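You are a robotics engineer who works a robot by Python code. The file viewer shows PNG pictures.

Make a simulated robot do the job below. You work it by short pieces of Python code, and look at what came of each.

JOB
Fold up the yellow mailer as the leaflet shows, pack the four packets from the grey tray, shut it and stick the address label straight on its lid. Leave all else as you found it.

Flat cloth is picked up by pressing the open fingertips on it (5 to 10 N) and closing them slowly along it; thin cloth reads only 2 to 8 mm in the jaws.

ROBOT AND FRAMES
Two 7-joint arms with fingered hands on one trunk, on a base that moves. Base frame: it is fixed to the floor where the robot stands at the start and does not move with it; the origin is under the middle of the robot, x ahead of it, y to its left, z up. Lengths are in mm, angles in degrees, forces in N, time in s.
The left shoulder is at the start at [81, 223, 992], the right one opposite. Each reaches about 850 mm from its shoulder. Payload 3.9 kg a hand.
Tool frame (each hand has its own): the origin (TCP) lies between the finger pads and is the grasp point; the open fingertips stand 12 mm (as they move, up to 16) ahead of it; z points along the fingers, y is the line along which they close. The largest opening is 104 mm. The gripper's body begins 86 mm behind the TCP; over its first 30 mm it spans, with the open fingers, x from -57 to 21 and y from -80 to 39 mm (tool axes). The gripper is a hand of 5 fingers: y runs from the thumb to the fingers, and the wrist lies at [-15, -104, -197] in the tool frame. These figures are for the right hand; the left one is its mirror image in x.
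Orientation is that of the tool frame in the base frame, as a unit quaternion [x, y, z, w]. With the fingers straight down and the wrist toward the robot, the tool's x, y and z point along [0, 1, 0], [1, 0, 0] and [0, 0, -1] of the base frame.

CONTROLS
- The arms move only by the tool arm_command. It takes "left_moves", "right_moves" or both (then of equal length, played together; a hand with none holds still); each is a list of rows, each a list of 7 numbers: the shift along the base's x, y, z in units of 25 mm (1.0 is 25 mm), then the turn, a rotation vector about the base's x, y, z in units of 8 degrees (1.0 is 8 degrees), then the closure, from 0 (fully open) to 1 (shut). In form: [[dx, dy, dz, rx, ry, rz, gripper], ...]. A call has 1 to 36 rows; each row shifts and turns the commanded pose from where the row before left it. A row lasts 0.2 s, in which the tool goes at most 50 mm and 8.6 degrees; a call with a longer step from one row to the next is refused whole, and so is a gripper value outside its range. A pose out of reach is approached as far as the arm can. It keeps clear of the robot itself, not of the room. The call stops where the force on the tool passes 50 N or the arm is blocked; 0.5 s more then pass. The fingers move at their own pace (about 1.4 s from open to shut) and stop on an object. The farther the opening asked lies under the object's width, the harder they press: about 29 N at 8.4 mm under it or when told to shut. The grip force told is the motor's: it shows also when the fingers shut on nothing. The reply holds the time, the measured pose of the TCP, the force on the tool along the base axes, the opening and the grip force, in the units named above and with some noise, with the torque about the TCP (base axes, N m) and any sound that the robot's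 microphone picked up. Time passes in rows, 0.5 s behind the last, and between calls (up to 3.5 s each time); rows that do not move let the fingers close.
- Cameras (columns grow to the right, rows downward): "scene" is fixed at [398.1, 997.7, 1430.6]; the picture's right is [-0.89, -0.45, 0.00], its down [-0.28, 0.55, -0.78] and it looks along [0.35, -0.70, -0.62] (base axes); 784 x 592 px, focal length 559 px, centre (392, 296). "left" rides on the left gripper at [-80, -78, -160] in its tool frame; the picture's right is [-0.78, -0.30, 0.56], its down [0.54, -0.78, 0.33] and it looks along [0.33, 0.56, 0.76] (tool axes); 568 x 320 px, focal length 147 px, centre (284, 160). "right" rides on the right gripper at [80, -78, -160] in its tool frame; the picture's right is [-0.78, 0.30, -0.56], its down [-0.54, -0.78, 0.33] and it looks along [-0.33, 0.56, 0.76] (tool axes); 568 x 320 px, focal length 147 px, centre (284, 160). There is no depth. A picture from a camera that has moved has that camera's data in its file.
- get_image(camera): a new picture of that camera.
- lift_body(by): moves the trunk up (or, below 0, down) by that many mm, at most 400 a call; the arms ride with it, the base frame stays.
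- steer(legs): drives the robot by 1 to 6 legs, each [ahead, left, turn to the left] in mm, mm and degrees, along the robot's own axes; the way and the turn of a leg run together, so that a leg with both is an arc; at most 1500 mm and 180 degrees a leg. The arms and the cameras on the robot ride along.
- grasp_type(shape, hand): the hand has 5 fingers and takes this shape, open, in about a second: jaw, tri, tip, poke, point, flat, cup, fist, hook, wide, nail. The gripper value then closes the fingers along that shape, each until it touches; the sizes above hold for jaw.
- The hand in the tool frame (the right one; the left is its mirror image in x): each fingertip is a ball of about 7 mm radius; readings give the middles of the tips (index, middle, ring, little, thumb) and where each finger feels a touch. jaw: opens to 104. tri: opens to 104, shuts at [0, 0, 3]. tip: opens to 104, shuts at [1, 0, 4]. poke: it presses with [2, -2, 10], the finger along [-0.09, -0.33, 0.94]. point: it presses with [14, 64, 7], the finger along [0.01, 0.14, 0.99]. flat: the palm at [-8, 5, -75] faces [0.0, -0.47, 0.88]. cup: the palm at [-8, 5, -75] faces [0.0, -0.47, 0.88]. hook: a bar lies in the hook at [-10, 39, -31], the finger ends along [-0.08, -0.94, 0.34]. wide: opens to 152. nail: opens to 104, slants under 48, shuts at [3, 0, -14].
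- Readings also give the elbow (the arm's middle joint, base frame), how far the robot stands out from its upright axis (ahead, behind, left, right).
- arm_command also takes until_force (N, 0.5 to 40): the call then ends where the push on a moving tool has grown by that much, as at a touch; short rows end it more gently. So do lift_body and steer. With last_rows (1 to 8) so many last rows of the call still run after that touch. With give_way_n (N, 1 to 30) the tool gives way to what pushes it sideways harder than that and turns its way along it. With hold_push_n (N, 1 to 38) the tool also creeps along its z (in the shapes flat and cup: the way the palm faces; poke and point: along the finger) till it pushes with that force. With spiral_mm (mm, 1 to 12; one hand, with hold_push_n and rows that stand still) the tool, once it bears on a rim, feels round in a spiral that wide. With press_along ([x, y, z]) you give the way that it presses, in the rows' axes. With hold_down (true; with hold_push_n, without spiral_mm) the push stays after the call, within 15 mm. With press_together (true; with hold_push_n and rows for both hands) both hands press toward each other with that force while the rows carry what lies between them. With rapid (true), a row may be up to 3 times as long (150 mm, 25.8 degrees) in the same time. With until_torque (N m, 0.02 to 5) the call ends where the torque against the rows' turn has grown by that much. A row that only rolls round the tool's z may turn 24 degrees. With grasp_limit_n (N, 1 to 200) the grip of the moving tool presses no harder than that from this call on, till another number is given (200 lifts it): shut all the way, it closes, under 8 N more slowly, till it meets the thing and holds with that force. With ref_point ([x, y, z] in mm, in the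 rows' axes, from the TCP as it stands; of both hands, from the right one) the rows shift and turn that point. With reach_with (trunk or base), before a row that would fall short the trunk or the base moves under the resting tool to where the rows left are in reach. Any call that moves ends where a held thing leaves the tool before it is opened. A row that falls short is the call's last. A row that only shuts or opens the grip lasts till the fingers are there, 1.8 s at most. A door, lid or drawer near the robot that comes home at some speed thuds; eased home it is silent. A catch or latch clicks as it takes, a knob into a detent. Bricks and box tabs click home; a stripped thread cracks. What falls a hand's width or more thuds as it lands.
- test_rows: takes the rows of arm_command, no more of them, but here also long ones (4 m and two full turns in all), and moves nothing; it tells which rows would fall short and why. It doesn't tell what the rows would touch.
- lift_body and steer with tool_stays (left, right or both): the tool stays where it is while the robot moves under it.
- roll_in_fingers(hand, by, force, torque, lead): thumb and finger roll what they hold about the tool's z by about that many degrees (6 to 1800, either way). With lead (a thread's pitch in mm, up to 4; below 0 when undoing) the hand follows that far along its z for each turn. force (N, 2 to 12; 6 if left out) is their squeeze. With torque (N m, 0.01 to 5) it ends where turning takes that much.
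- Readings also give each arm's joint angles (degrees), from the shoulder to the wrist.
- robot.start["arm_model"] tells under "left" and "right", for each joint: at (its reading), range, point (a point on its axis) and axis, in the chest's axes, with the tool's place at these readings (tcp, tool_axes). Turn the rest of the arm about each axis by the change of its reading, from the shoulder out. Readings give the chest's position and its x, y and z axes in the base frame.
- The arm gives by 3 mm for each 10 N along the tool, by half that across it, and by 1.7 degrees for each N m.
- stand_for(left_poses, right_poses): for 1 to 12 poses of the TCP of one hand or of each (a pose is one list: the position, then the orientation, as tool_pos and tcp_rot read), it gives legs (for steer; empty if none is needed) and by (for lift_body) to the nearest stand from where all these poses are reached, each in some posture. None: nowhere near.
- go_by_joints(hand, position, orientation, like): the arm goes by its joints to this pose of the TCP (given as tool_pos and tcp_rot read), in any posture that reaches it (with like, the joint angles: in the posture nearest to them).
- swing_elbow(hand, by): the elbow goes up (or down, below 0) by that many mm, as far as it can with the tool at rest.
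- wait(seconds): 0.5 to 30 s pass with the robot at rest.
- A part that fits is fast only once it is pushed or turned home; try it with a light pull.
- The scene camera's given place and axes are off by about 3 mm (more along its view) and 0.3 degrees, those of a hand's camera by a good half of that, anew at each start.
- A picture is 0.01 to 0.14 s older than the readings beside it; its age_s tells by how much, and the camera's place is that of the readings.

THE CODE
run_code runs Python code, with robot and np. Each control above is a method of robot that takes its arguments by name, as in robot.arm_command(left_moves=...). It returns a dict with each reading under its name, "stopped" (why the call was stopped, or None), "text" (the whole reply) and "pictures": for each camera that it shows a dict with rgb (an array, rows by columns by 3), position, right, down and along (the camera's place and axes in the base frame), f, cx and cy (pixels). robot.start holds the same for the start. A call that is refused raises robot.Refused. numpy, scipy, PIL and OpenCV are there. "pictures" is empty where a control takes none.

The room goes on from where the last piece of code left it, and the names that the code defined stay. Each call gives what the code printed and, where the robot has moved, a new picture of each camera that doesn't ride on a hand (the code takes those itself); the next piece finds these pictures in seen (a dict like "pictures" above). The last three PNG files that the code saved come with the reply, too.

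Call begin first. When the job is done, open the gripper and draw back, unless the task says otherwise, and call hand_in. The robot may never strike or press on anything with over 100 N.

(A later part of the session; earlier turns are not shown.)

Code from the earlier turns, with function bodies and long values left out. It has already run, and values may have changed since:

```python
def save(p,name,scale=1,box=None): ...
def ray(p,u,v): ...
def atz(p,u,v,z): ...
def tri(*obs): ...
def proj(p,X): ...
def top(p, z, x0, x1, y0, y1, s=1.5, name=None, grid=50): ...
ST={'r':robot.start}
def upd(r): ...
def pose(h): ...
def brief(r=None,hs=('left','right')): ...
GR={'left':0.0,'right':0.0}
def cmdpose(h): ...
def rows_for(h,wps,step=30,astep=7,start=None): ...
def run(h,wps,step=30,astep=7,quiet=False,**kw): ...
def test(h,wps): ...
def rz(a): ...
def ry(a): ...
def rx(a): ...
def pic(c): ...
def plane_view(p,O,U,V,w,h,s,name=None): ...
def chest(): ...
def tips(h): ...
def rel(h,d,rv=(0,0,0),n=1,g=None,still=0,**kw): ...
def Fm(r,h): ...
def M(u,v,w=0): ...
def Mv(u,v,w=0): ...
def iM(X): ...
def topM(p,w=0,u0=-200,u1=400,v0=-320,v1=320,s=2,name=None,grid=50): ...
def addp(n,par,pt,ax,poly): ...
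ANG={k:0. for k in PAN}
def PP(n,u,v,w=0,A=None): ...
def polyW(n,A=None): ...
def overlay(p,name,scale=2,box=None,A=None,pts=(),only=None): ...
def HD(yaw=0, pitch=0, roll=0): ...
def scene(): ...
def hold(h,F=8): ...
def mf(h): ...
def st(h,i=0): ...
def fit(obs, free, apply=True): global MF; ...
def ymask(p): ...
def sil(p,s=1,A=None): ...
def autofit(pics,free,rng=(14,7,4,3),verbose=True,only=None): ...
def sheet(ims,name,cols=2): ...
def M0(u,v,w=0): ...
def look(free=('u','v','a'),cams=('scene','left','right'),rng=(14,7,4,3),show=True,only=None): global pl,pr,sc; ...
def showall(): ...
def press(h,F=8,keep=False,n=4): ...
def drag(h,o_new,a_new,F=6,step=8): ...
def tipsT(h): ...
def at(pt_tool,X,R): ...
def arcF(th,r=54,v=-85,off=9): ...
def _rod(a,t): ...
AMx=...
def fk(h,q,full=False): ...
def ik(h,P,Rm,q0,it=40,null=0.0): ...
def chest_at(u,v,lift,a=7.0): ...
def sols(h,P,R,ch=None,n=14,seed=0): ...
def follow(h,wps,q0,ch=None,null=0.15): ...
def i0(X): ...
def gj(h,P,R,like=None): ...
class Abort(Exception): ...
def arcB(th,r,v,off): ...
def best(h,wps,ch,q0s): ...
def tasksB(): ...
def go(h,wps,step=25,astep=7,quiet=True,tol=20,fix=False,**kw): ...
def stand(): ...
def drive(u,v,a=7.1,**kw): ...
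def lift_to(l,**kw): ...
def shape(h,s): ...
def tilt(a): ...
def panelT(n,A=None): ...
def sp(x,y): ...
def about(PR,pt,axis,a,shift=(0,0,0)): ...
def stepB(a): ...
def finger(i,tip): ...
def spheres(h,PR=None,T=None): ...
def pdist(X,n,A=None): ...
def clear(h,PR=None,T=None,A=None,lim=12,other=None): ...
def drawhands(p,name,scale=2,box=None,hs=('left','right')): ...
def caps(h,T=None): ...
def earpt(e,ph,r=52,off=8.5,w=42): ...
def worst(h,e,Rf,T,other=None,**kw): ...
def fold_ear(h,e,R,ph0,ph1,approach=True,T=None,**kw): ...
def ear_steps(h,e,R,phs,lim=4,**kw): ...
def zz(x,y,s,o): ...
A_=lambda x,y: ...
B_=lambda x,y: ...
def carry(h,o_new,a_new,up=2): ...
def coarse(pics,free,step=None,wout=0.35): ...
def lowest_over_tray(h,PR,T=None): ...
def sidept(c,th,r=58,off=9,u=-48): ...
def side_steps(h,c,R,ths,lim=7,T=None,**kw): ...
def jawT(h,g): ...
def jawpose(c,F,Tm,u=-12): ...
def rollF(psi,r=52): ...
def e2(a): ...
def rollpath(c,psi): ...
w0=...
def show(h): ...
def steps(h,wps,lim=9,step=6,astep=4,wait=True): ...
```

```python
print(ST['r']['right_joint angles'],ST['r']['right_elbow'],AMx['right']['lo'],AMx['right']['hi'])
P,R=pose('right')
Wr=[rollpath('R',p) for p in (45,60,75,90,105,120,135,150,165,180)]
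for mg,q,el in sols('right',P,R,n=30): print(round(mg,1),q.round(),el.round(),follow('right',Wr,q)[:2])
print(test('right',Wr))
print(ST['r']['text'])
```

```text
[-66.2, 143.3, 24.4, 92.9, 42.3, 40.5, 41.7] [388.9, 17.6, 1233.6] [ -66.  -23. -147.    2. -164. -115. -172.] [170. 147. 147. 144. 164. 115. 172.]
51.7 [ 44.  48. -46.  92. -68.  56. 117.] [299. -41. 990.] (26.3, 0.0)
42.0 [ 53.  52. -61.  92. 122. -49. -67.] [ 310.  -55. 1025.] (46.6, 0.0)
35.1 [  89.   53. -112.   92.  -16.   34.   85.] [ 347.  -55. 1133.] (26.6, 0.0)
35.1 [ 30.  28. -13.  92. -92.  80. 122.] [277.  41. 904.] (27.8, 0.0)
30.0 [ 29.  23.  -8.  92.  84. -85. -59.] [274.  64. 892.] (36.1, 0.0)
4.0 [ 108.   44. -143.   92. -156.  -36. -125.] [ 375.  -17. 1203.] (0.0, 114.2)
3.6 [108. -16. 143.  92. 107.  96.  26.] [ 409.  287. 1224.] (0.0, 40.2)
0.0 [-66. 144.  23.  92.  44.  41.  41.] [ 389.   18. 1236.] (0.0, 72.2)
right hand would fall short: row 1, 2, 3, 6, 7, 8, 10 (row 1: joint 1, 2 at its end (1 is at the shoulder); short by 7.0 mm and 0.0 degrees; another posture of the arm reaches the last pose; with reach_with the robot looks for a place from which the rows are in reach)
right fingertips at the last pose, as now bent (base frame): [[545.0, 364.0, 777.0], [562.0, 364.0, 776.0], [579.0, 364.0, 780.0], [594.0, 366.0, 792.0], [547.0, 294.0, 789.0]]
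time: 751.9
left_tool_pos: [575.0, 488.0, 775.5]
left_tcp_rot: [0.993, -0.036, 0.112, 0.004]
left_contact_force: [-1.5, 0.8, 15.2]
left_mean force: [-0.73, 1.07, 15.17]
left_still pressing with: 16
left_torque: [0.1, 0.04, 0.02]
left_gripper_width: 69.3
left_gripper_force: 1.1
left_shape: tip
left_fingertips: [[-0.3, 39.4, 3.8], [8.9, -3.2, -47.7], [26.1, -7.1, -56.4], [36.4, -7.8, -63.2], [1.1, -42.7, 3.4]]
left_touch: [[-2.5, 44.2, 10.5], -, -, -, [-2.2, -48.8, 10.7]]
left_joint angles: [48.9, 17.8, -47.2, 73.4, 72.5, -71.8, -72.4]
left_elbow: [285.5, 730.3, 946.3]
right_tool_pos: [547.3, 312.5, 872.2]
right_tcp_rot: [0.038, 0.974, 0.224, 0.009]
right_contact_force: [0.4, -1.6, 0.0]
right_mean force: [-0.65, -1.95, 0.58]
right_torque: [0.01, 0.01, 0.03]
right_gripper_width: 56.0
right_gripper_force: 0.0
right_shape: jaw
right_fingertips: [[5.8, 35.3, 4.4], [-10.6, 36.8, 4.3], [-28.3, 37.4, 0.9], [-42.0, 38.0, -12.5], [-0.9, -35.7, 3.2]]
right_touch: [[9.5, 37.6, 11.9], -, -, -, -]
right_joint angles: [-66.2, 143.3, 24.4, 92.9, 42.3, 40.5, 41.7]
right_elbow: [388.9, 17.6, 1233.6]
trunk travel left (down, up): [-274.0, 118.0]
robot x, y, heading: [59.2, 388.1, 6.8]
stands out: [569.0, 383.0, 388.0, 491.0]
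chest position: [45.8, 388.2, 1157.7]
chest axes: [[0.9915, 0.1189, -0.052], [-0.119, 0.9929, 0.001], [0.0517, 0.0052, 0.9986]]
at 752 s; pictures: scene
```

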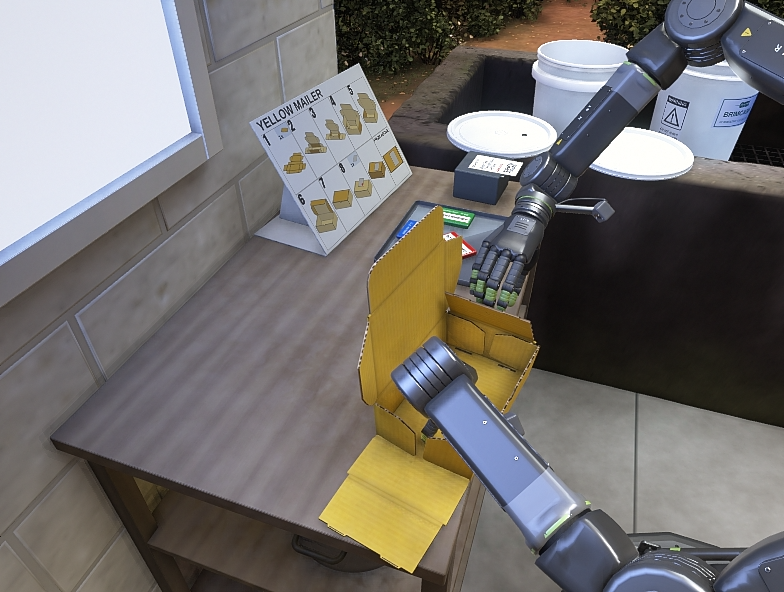

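```python
r=upd(robot.swing_elbow(hand='right',by=-220));print(r['stopped'],r['right_joint angles'],r['right_elbow']);show('right')
print(test('right',Wr))
```

```text
None [-66.2, 143.4, 24.4, 92.9, 42.3, 40.4, 41.8] [392.5, 16.9, 1233.8]
idx [-17. -97. 123.] ring [ 18. -96. 126.] th [ -10. -161.   92.] F [ 0.2 -2.4  0.8] touch [0] [] 
right hand would fall short: row 1, 2, 3, 6, 7, 8, 10 (row 1: joint 1, 2 at its end (1 is at the shoulder); short by 7.0 mm and 0.0 degrees; another posture of the arm reaches the last pose; with reach_with the robot looks for a place from which the rows are in reach)
right fingertips at the last pose, as now bent (base frame): [[544.0, 364.0, 776.0], [562.0, 363.0, 776.0], [579.0, 364.0, 780.0], [593.0, 366.0, 792.0], [547.0, 293.0, 789.0]]
at 753 s; pictures: scene
```

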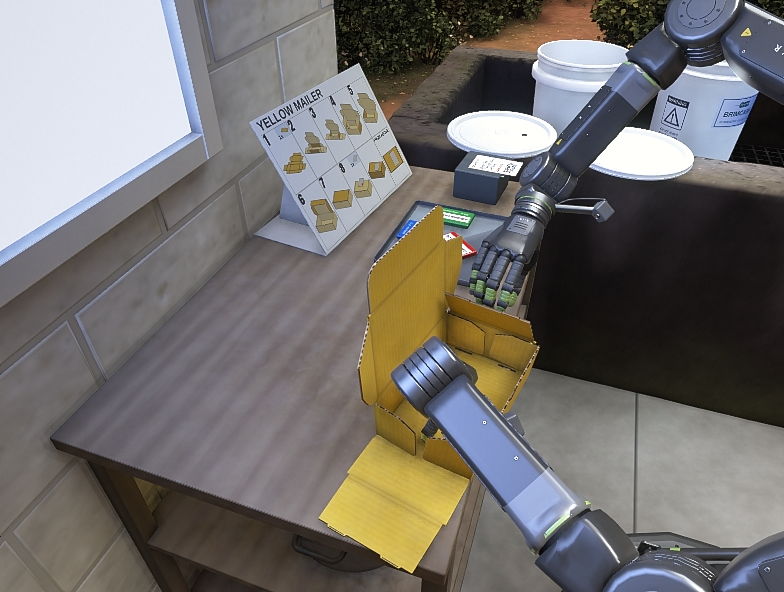

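```python
P,R=pose('right')
go('right',[(M(-12,-200,112),R),(M(-40,-290,170),R)],step=20)
P,R=pose('right');print(ST['r']['right_joint angles'])
Wall=[w0[0],w0[1],w0[2]]+[rollpath('R',p) for p in (0,15,30)]+Wr
for mg,q,el in sols('right',P,R,n=30): print(round(mg,1),q.round(),el.round(),follow('right',Wall,q)[:2])
```

```text
[-43.3, 128.2, 1.8, 96.1, 26.8, 56.8, 48.0]
47.1 [ 32.  69. -30.  95. -49.  68. 105.] [ 221. -120. 1054.] (26.5, 0.0)
45.5 [  88.   77. -102.   95.  -25.   57.   89.] [ 237. -131. 1144.] (26.7, 0.0)
31.8 [ 22.  53.  -4.  95. 113. -83. -65.] [223. -78. 975.] (34.6, 0.0)
21.8 [ 52.  75. -57.  95. 142. -62. -82.] [ 227. -130. 1099.] (29.4, 0.1)
20.4 [-46. 122.  10.  95.  17.  55.  56.] [ 286.  -85. 1258.] (0.0, 72.8)
14.7 [ -44.  132.   -1.   95. -148.  -59. -136.] [ 311.  -49. 1291.] (0.0, 169.9)
9.7 [ 116.    3.  136.   95.  -95. -104. -162.] [ 416.  175. 1271.] (0.0, 38.5)
9.0 [117.   5. 138.  95.  83. 102.  18.] [ 413.  167. 1277.] (0.0, 38.6)
at 755 s; pictures: scene
```

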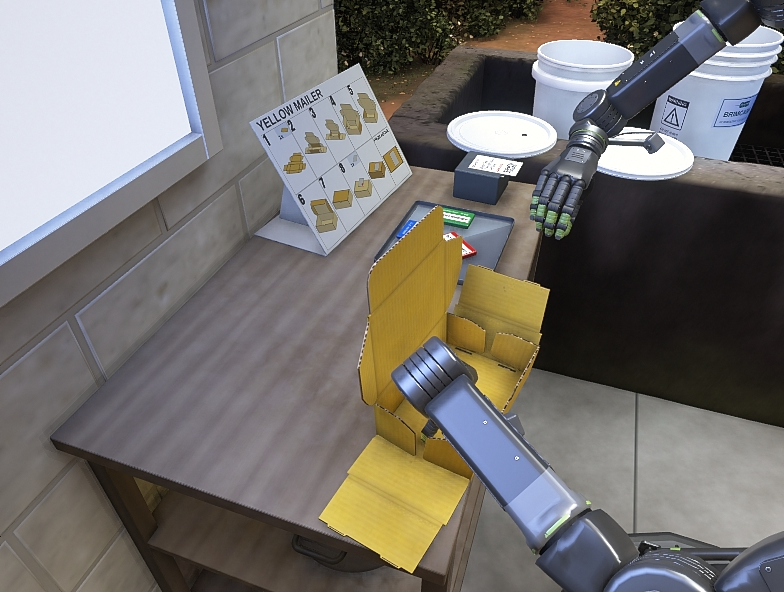

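```python
go('right',[(M(-80,-330,200),R)],step=20)
P,R=pose('right')
gj('right',P,R,like=[32,69,-30,95,-49,68,105])
print(test('right',Wall)[:200])
```

```text
right pos [461.7, 120.0, 961.7] q [0.041, 0.974, 0.224, 0.009] F [0.0, 0.6, 0.2] w 57.0 j [16.3, 86.4, -21.3, 103.0, -32.1, 63.9, 95.9]
t 759.6 stopped None base [59.2, 388.2, 6.8] {'left_touch': [[-2.5, 43.7, 10.7], None, None, None, [-2.5, -48.6, 10.8]]}
elbow [174.4, -148.2, 1135.0]
every row is in reach
right fingertips at the last pose, as now bent (base frame): [[543.0, 363.0, 778.0], [560.0, 363.0, 779.0], [577.0, 363.0, 781.0], [592.0, 365.0, 793.0], [546.0, 293.0, 790.0]]
at 760 s; pictures: scene
```

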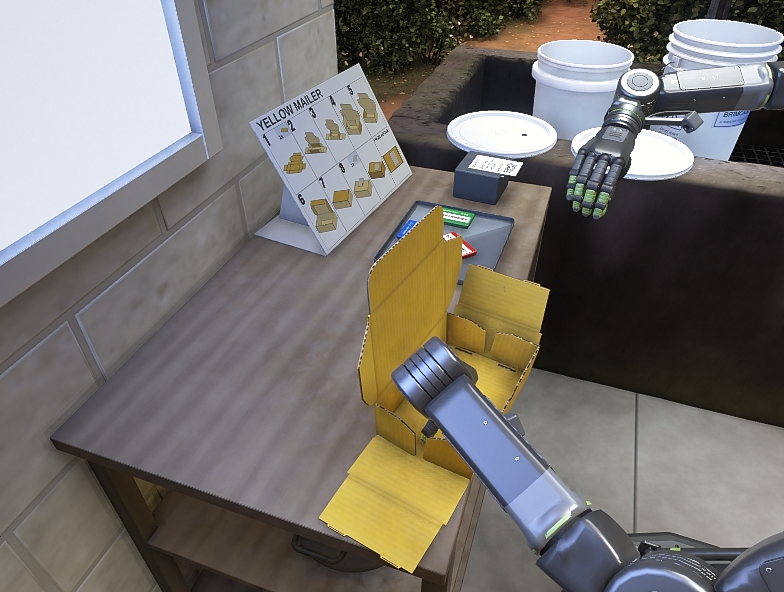

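```python
r=upd(robot.swing_elbow(hand='right',by=-70));print(r['right_joint angles'],r['right_elbow'])
go('right',[w0[0]],step=20);print(ST['r']['right_joint angles'],ST['r']['right_elbow'])
assert ST['r']['right_joint angles'][1]<85
print(test('right',Wall)[:60])
steps('right',[w0[1],w0[2]]+[rollpath('R',p) for p in (0,15,30,45,60,75,90)])
print(ST['r']['right_joint angles'])
ANG['SR']=92;ANG['PR']=45;ANG['IR']=45
look(None)
```

```text
[4.2, 73.2, 1.9, 102.7, -46.8, 72.8, 107.1] [172.6, -134.4, 1065.3]
[26.8, 50.5, -20.9, 85.1, -62.0, 73.6, 102.2] [243.1, -60.8, 969.4]
every row is in reach
right fingertips at the last pose, as 
idx [ -17. -178.  113.] ring [  18. -178.  117.] th [ -10. -240.   79.] F [ 0.5 -0.   0. ] touch [] [] 
idx [ -19. -149.  118.] ring [  16. -149.  123.] th [ -12. -212.   87.] F [-0.4  0.   0.1] touch [] [] 
idx [ -19. -121.  122.] ring [  15. -121.  126.] th [ -12. -186.   93.] F [-0.2 -0.2  0.4] touch [1] [] 
idx [ -18. -110.  124.] ring [  16. -110.  129.] th [ -11. -175.   95.] F [-0.4 -0.7  0.3] touch [1] [] 
idx [-18. -98. 120.] ring [ 17. -96. 125.] th [ -10. -160.   90.] F [-0.4 -2.1  0.2] touch [0, 1] [] 
idx [-17. -82. 115.] ring [ 17. -83. 119.] th [ -10. -147.   84.] F [ 0.2 -2.3  1.3] touch [0] [] 
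idx [-18. -71. 106.] ring [ 16. -72. 110.] th [ -11. -135.   74.] F [ 0.1 -1.4  1.9] touch [0, 1] [] 
idx [-20. -65.  91.] ring [ 15. -65.  95.] th [ -12. -129.   59.] F [ 0.5 -1.2  1.9] touch [1] [] 
idx [-19. -63.  80.] ring [ 16. -62.  84.] th [ -11. -130.   56.] F [-0.1  0.1  2.3] touch [1] [] 
[38.8, 36.8, -38.5, 90.0, -84.9, 62.2, 122.5]
at 778 s; pictures: scene, a.png, b.png, c.png
```

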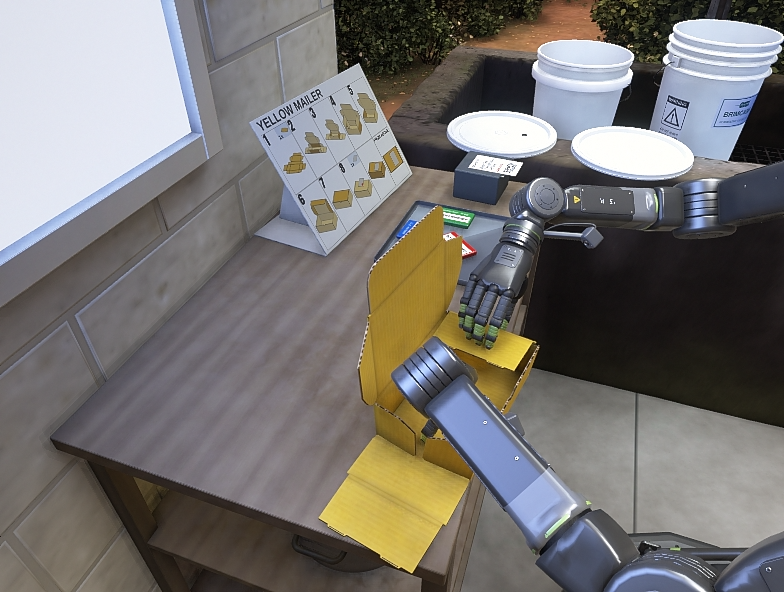

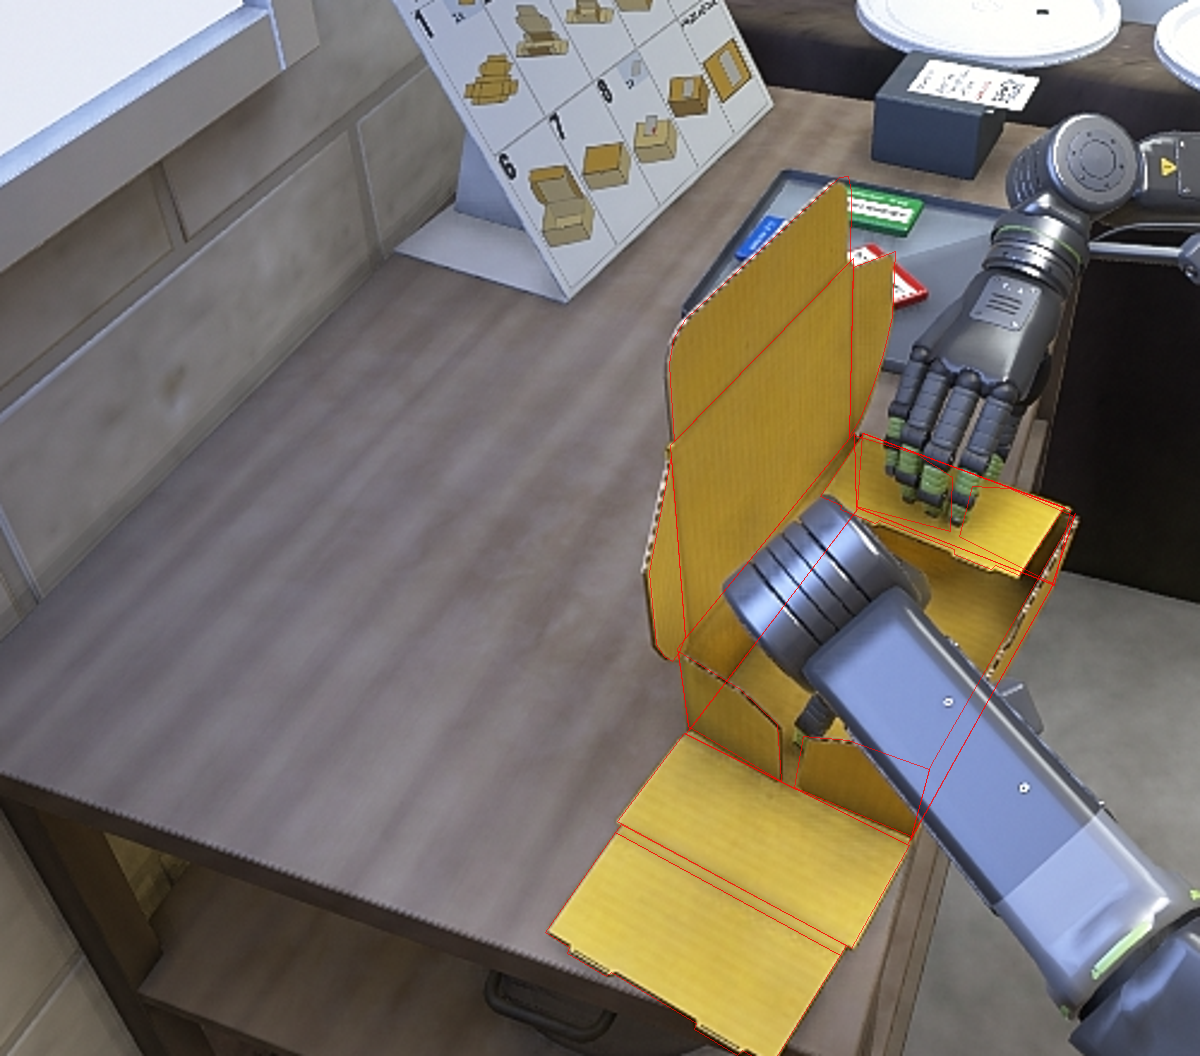

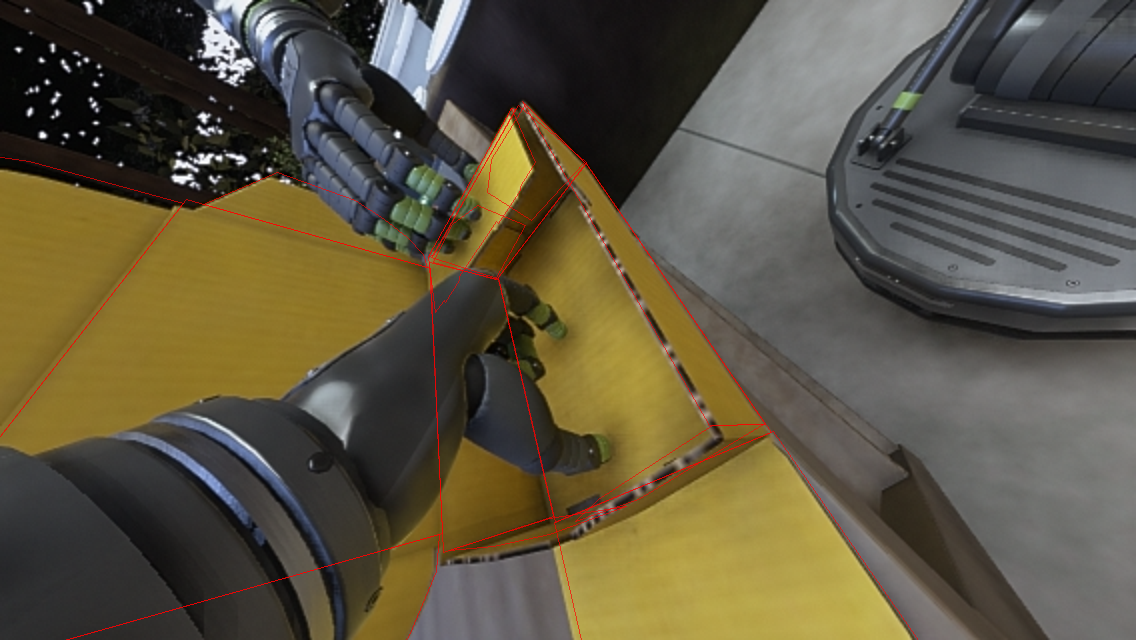

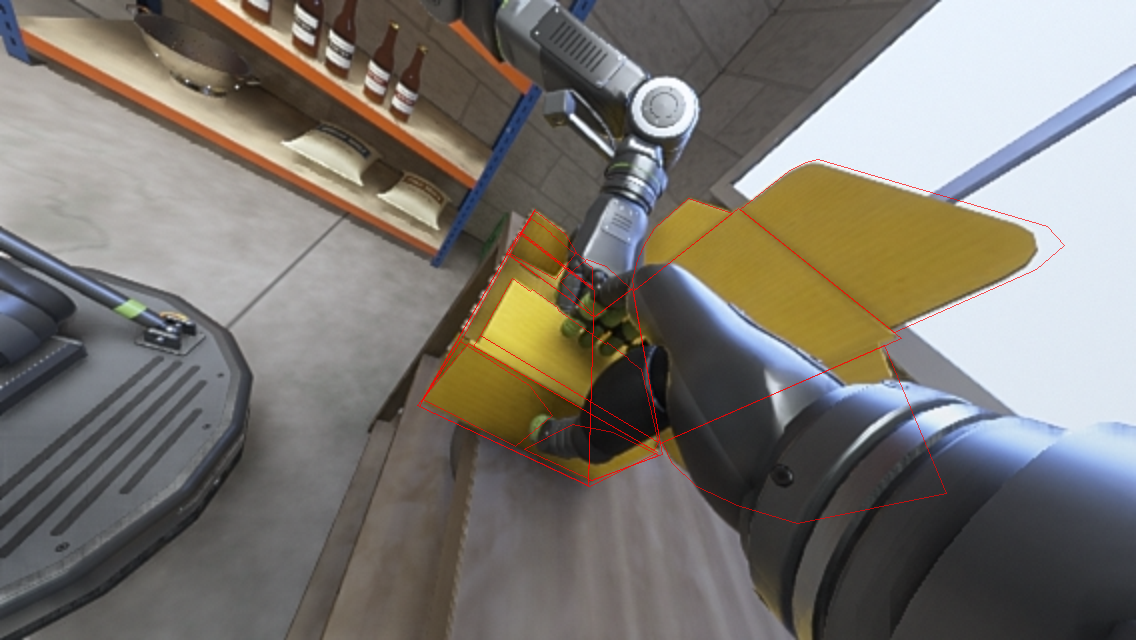

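```python
steps('right',[rollpath('R',p) for p in (105,120,135,150,160)],lim=10)
print(ST['r']['right_joint angles'])
ANG['SR']=92;ANG['PR']=80;ANG['IR']=78
look(None)
```

```text
idx [-18. -64.  66.] ring [ 16. -64.  69.] th [ -12. -132.   50.] F [ 0.1 -0.3  2. ] touch [1] [] 
idx [-19. -63.  54.] ring [ 17. -63.  58.] th [ -11. -128.   49.] F [0.4 0.4 1.7] touch [1] [] 
idx [-18. -71.  40.] ring [ 17. -71.  45.] th [ -12. -131.   40.] F [-0.1  1.1  2.4] touch [0, 1] [] 
idx [-17. -79.  31.] ring [ 17. -81.  35.] th [ -11. -123.   32.] F [0.8 1.6 1.2] touch [0, 1, 2] [] 
Traceback (most recent call last):
  File "code90", line 1, in <module>
    steps('right',[rollpath('R',p) for p in (105,120,135,150,160)],lim=10)
    ~~~~~^^^^^^^^^^^^^^^^^^^^^^^^^^^^^^^^^^^^^^^^^^^^^^^^^^^^^^^^^^^^^^^^^
  File "code83", line 5, in steps
    r=go(h,[w],step=step,astep=astep)
  File "code42", line 6, in go
    if r['stopped'] and 'until_force' not in kw: raise Abort(r['stopped'])
                                                 ^^^^^^^^^^^^^^^^^^^^^^^^^
Abort: stopped in row 2 (right hand): the held thing left the tool; the commanded pose is now the measured one
at 785 s; pictures: scene
```

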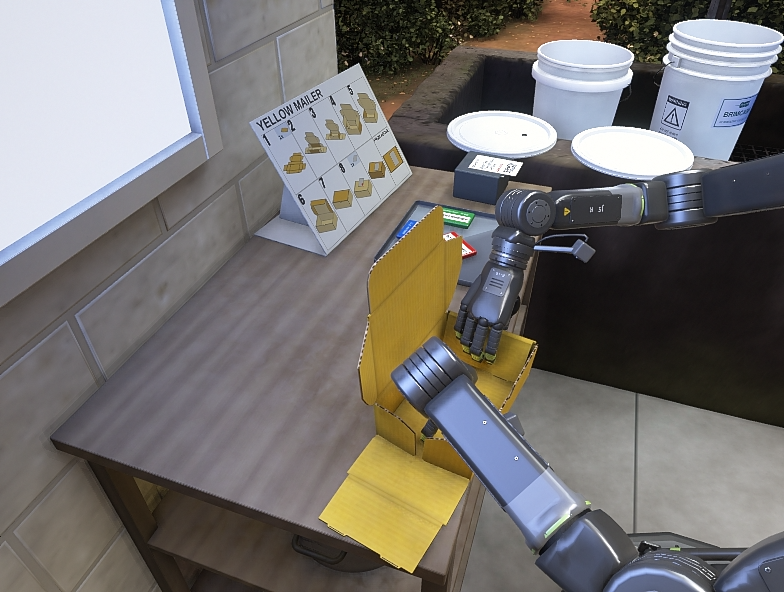

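```python
print(ST['r']['text']);show('right')
ANG['SR']=92;ANG['PR']=80;ANG['IR']=76
look(None)
```

```text
time: 784.9
left_tool_pos: [575.1, 488.1, 775.4]
left_tcp_rot: [0.993, -0.037, 0.112, 0.005]
left_contact_force: [-1.7, 0.2, 16.4]
left_still pressing with: 16
left_torque: [0.15, 0.0, 0.04]
left_gripper_width: 70.0
left_gripper_force: 0.5
left_shape: tip
left_fingertips: [[0.9, 41.2, 3.6], [8.9, -3.2, -47.7], [26.1, -7.1, -56.4], [36.4, -7.8, -63.2], [2.3, -43.1, 1.9]]
left_touch: [[-2.2, 44.2, 11.6], -, -, -, [-1.9, -48.7, 10.5]]
left_joint angles: [48.9, 17.7, -47.3, 73.2, 72.5, -71.7, -72.5]
left_elbow: [284.1, 728.6, 948.1]
right_tool_pos: [548.2, 340.8, 796.5]
right_tcp_rot: [0.036, 0.999, -0.005, 0.001]
right_contact_force: [0.2, -0.3, 0.4]
right_torque: [-0.01, -0.01, -0.02]
right_gripper_width: 29.0
right_gripper_force: 8.7
right_shape: jaw
right_fingertips: [[5.1, 21.5, 4.3], [-11.3, 21.7, 3.3], [-29.0, 21.2, 0.6], [-43.6, 19.9, -11.6], [0.0, -20.0, 1.5]]
right_touch: [[6.5, 15.9, 6.7], [-11.4, 15.1, 5.6], -, -, [1.0, -13.1, 2.1]]
right_joint angles: [48.0, 33.9, -50.9, 89.4, -103.0, 69.6, 138.2]
right_elbow: [337.4, 32.1, 967.4]
right joints allow a turn about the tool's z of: [50.0, -330.0]
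trunk travel left (down, up): [-273.0, 118.0]
robot x, y, heading: [59.2, 388.1, 6.8]
stands out: [569.0, 383.0, 388.0, 474.0]
chest position: [45.4, 389.7, 1159.3]
chest axes: [[0.9916, 0.1188, -0.0516], [-0.119, 0.9929, 0.0005], [0.0513, 0.0057, 0.9987]]
stopped in row 2 (right hand): the held thing left the tool; the commanded pose is now the measured one
idx [-17. -81.  30.] ring [ 17. -81.  34.] th [ -12. -123.   33.] F [ 0.2 -0.3  0.4] touch [0, 1, 4] []
at 785 s; pictures: a.png, b.png, c.png
```

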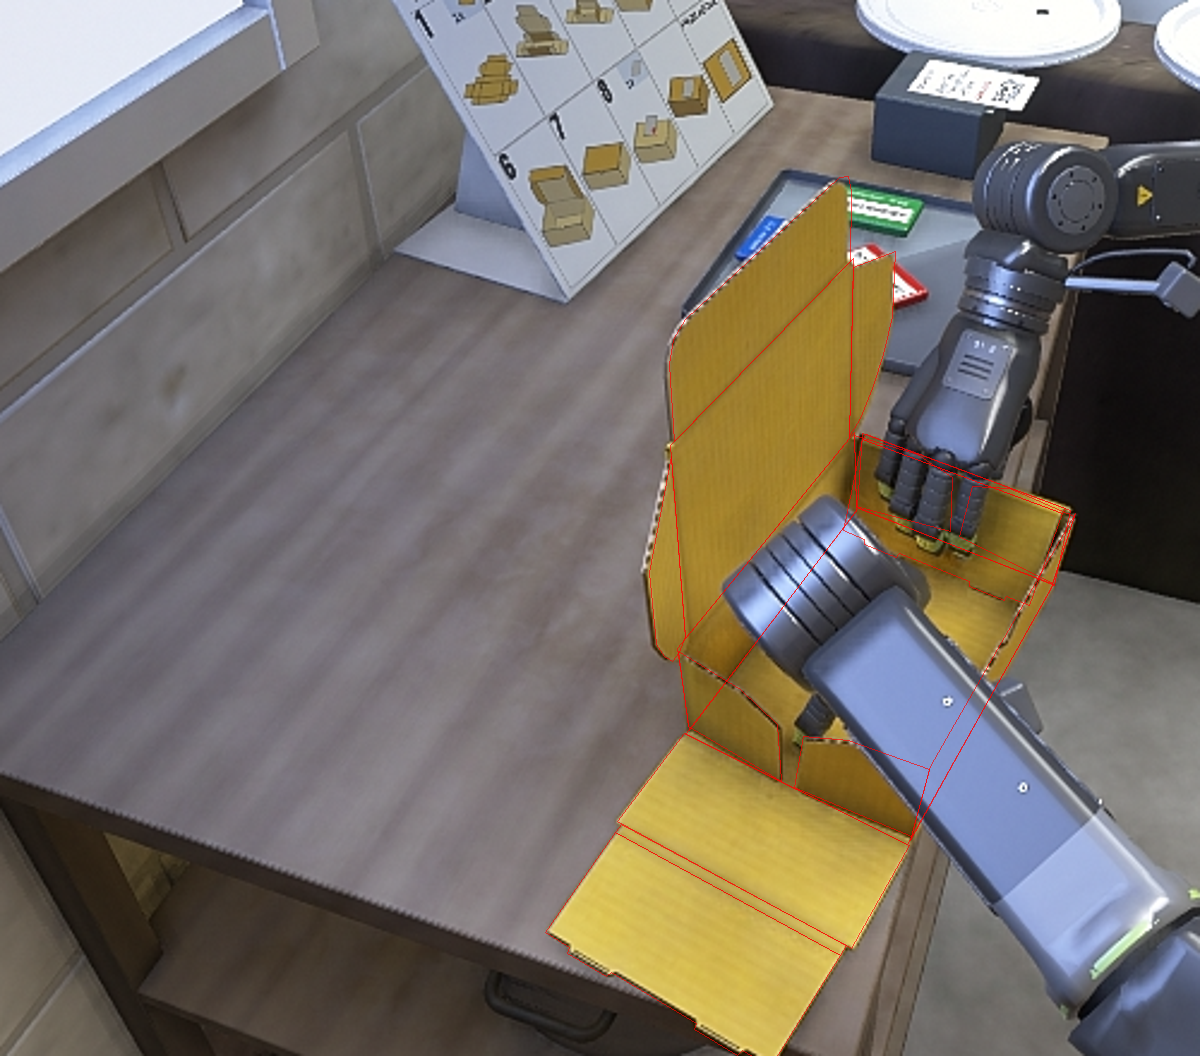

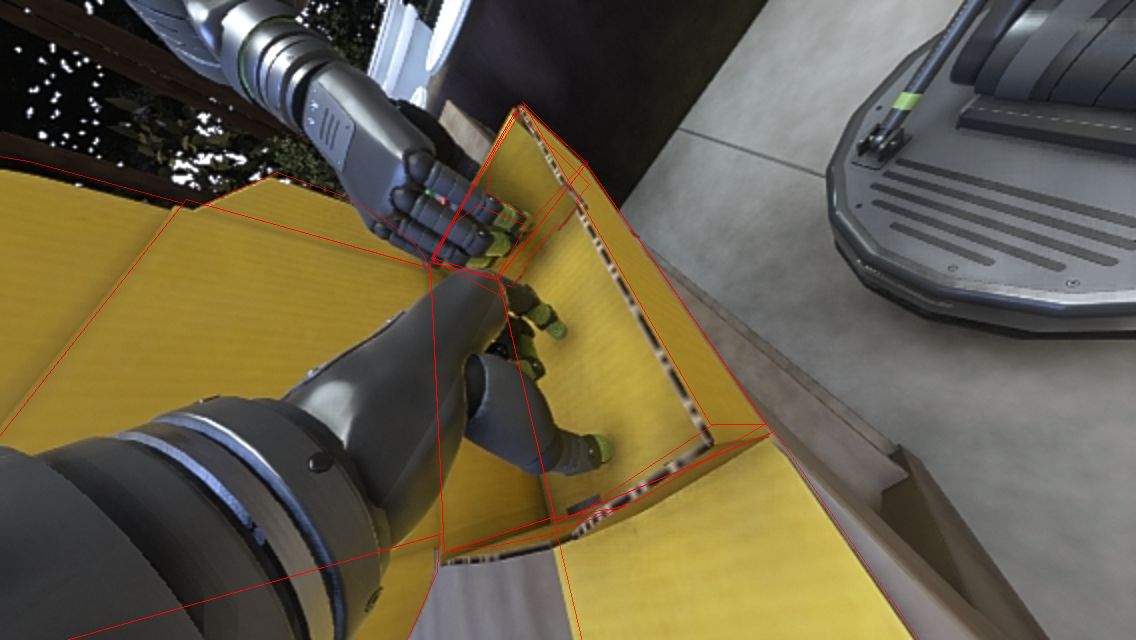

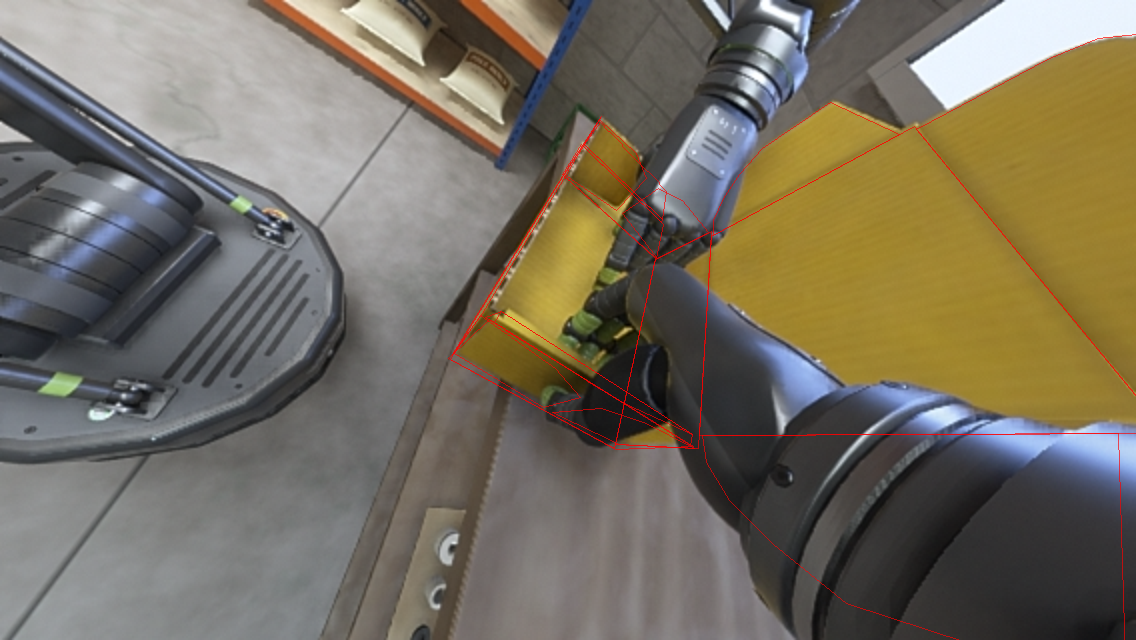

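```python
def pinchstep(h,c,vF,w=25,th=-8.5,u=-12):
    wp=jawpose(c,(vF,w),(th,w+2),u)
    r=run(h,[wp],step=3,astep=2,quiet=True)
    print('stop',r['stopped'],[l for l in r['text'].split('\n') if 'click' in l or 'sound' in l.lower() or 'hear' in l.lower()])
    r=upd(robot.wait(seconds=0.5));print([l for l in r['text'].split('\n') if 'click' in l or 'sound' in l.lower() or 'hear' in l.lower()],'grip',r[h+'_gripper_width'],r[h+'_gripper_force']);show(h)
    if np.linalg.norm(mf(h))>14: raise Abort('force')
for vF in (32,27,22): pinchstep('right','R',vF)
look(None)
```

```text
stop None []
[] grip 26.2 0.0
idx [-18. -83.  27.] ring [ 16. -85.  32.] th [ -12. -122.   30.] F [-0.3  1.6  2.3] touch [0, 1, 4] [] 
stop None []
[] grip 21.8 6.7
idx [-18. -87.  26.] ring [ 16. -88.  31.] th [ -12. -122.   30.] F [0.4 4.8 7.9] touch [0, 1, 2, 4] [] 
stop None []
[] grip 22.1 22.2
idx [-19. -88.  26.] ring [ 17. -90.  30.] th [ -13. -122.   31.] F [ 1.5 10.1  9. ] touch [0, 1, 2, 4] []
at 790 s; pictures: scene, a.png, b.png, c.png
```

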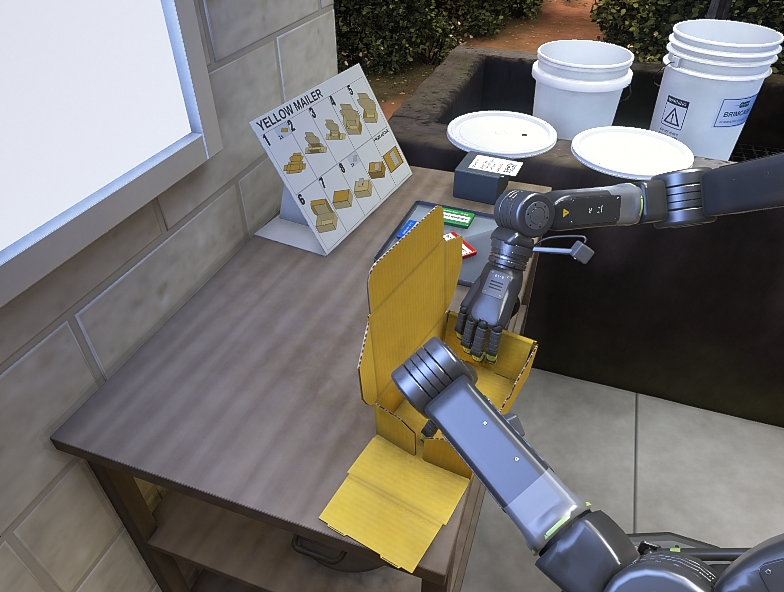

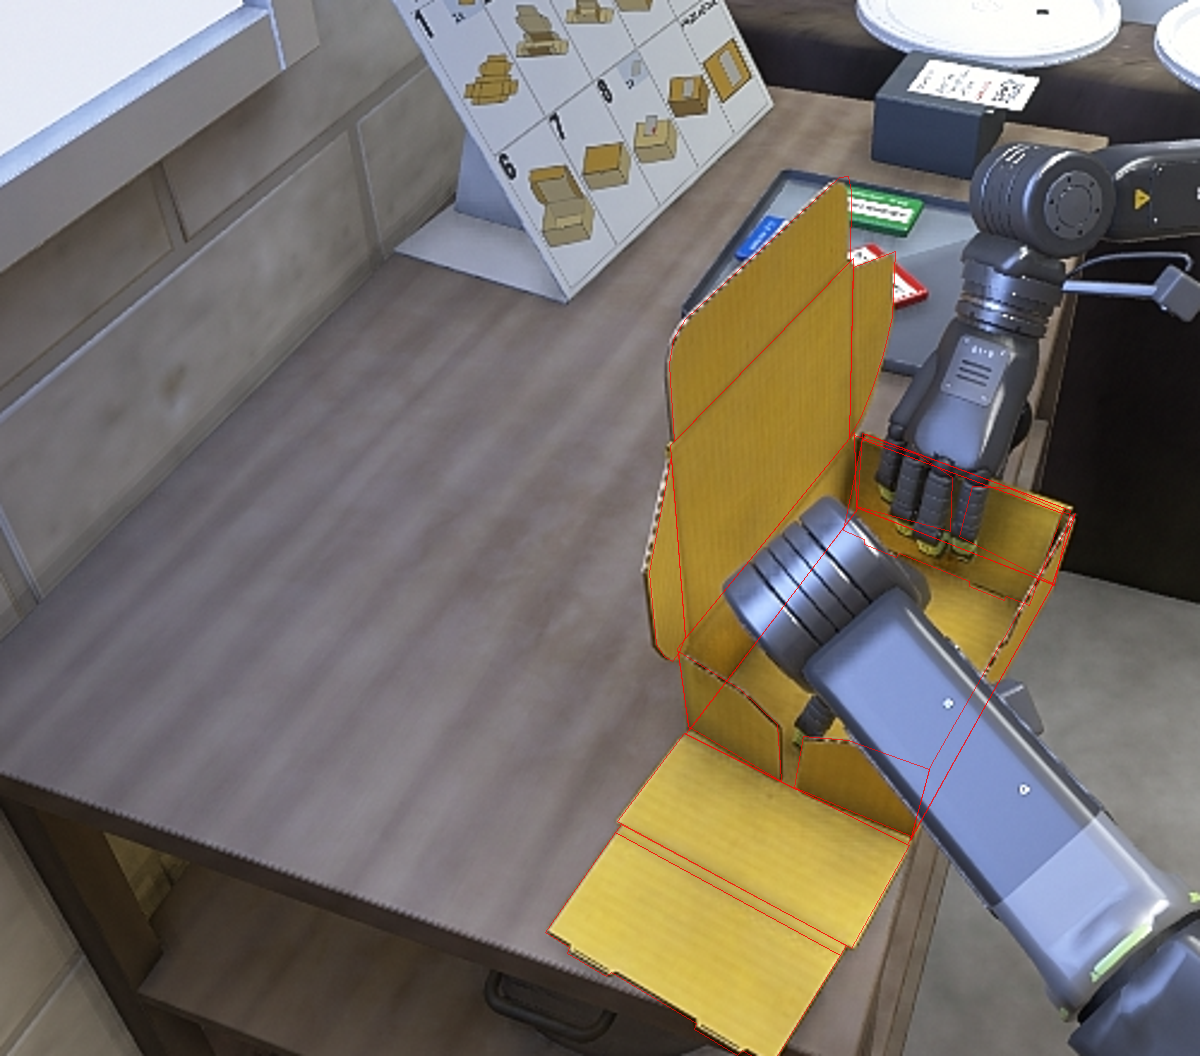

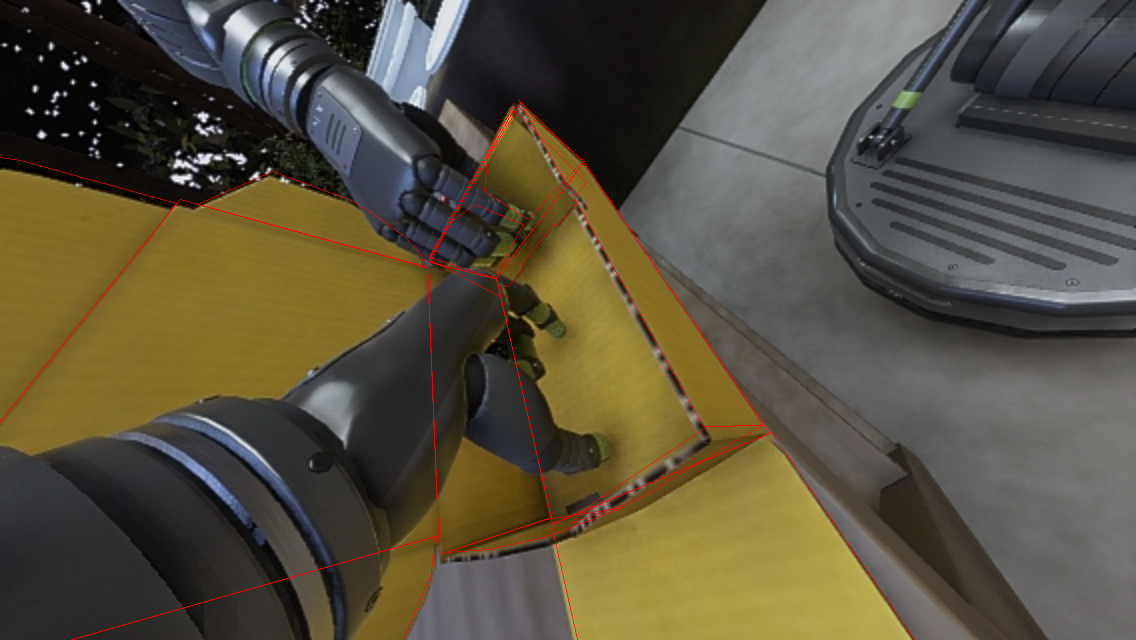

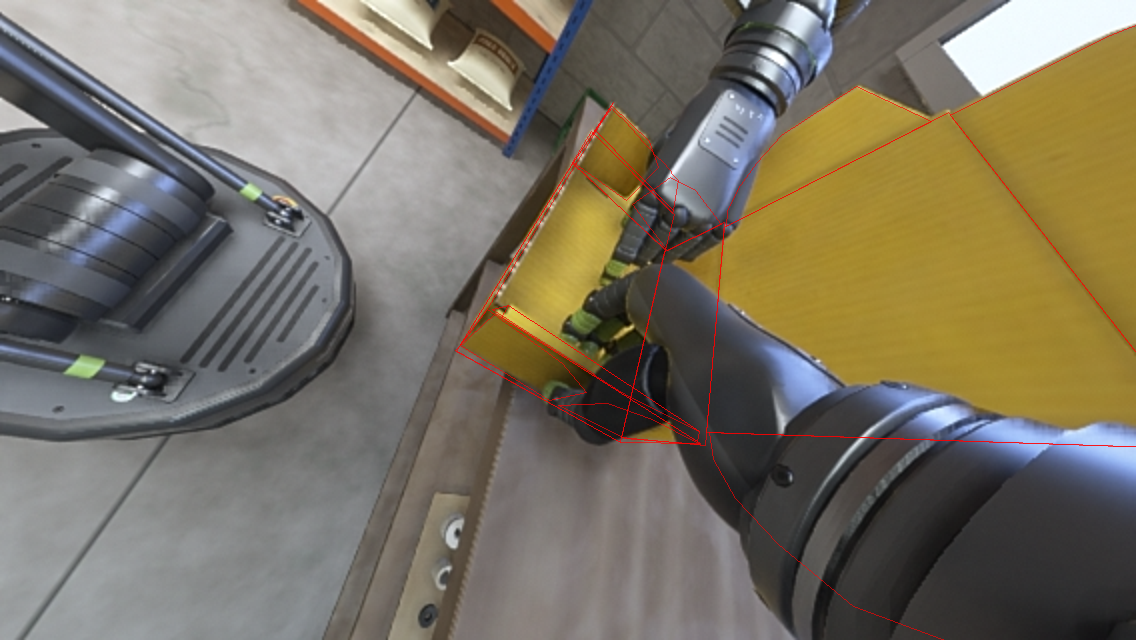

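```python
def snd(r): return [l for l in r['text'].split('\n') if 'click' in l or 'sound' in l.lower() or 'hear' in l.lower() or 'thud' in l or 'crack' in l]
def jstep(h,c,F,Tm,g=None,u=-12,lim=16):
    wp=list(jawpose(c,F,Tm,u))
    if g is not None: wp[2]=g
    r=run(h,[tuple(wp)],step=2,astep=1.5,quiet=True);print('stop',r['stopped'],snd(r))
    r=upd(robot.wait(seconds=0.5));print(snd(r),'grip',r[h+'_gripper_width'],r[h+'_gripper_force']);show(h)
    if np.linalg.norm(mf(h))>lim: raise Abort('force')
print(GR)
jstep('right','R',(26,31),(-6,31),g=0.86)
jstep('right','R',(23,33),(-6.5,31),g=0.9)
```

```text
{'left': 0.3, 'right': 0.8503316977773476}
stop None []
[] grip 20.3 20.6
idx [-20. -93.  27.] ring [ 17. -93.  32.] th [ -13. -122.   29.] F [2.6 7.8 2.4] touch [0, 1, 2, 4] [] 
stop None []
[] grip 12.8 11.2
idx [ -19. -101.   29.] ring [  14. -100.   33.] th [ -15. -121.   30.] F [ 0.1  1.5 -4.1] touch [0, 1, 3, 4] []
at 793 s; pictures: scene
```

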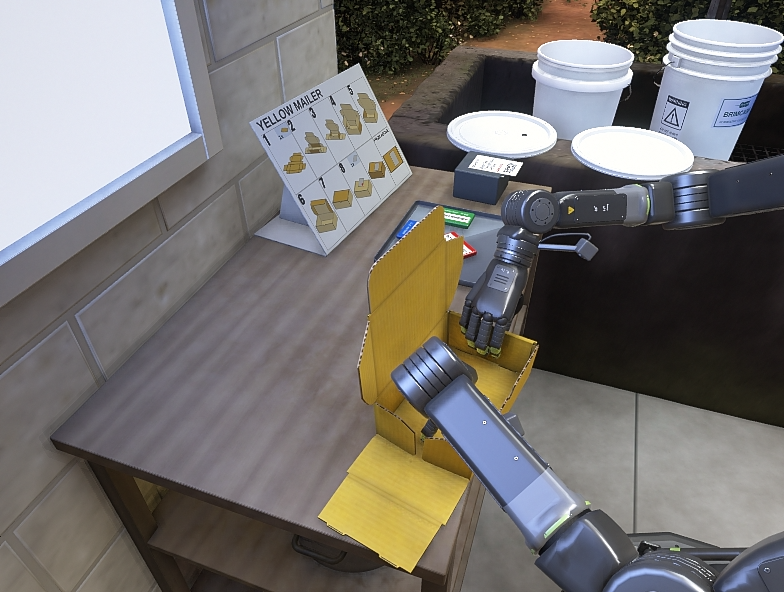

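```python
jstep('right','R',(19,30),(-7,29),g=0.95)
print(ST['r']['text'])
ANG['SR']=91;ANG['PR']=89;ANG['IR']=88;ANG['F']=89;ANG['B']=88
look(None)
```

```text
stop None []
[] grip 8.8 13.1
idx [ -18. -103.   29.] ring [  17. -100.   34.] th [ -12. -121.   30.] F [-2.4  0.6 -2.9] touch [0, 1, 2, 3, 4] [] 
time: 794.3
left_tool_pos: [575.1, 487.4, 774.5]
left_tcp_rot: [0.993, -0.036, 0.113, 0.004]
left_contact_force: [0.4, -0.6, 15.4]
left_mean force: [0.21, -0.42, 14.89]
left_still pressing with: 16
left_torque: [0.17, -0.04, 0.07]
left_gripper_width: 70.8
left_gripper_force: 0.2
left_shape: tip
left_fingertips: [[0.9, 42.5, 3.3], [8.9, -3.2, -47.7], [26.1, -7.1, -56.4], [36.4, -7.8, -63.2], [2.2, -42.8, 3.7]]
left_touch: [[-2.0, 46.0, 11.4], -, -, -, [-1.5, -48.6, 11.3]]
left_joint angles: [48.8, 17.7, -47.3, 73.4, 72.3, -71.6, -72.3]
left_elbow: [280.8, 729.7, 945.9]
right_tool_pos: [549.0, 331.3, 795.1]
right_tcp_rot: [0.037, 0.999, 0.022, -0.001]
right_contact_force: [-2.4, 1.3, -2.8]
right_mean force: [-2.4, 0.74, -2.92]
right_torque: [-0.02, 0.0, 0.03]
right_gripper_width: 8.8
right_gripper_force: 13.1
right_shape: jaw
right_fingertips: [[6.9, 9.4, 4.3], [-11.4, 10.8, 2.8], [-28.1, 12.0, -0.3], [-43.0, 11.8, -12.4], [0.9, -9.0, 3.0]]
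right_touch: [[6.6, 5.9, 2.2], [-11.1, 5.9, 2.8], [-27.6, 5.8, -1.1], [-43.4, 6.7, -12.4], [0.7, -3.6, 1.6]]
right_joint angles: [45.8, 35.7, -48.8, 89.1, -99.6, 67.6, 134.5]
right_elbow: [326.8, 19.8, 959.2]
trunk travel left (down, up): [-273.0, 118.0]
robot x, y, heading: [59.2, 388.1, 6.8]
stands out: [569.0, 382.0, 388.0, 483.0]
chest position: [46.4, 389.2, 1158.5]
chest axes: [[0.9916, 0.1189, -0.0518], [-0.119, 0.9929, 0.0006], [0.0516, 0.0056, 0.9987]]
at 794 s; pictures: scene, a.png, b.png, c.png
```

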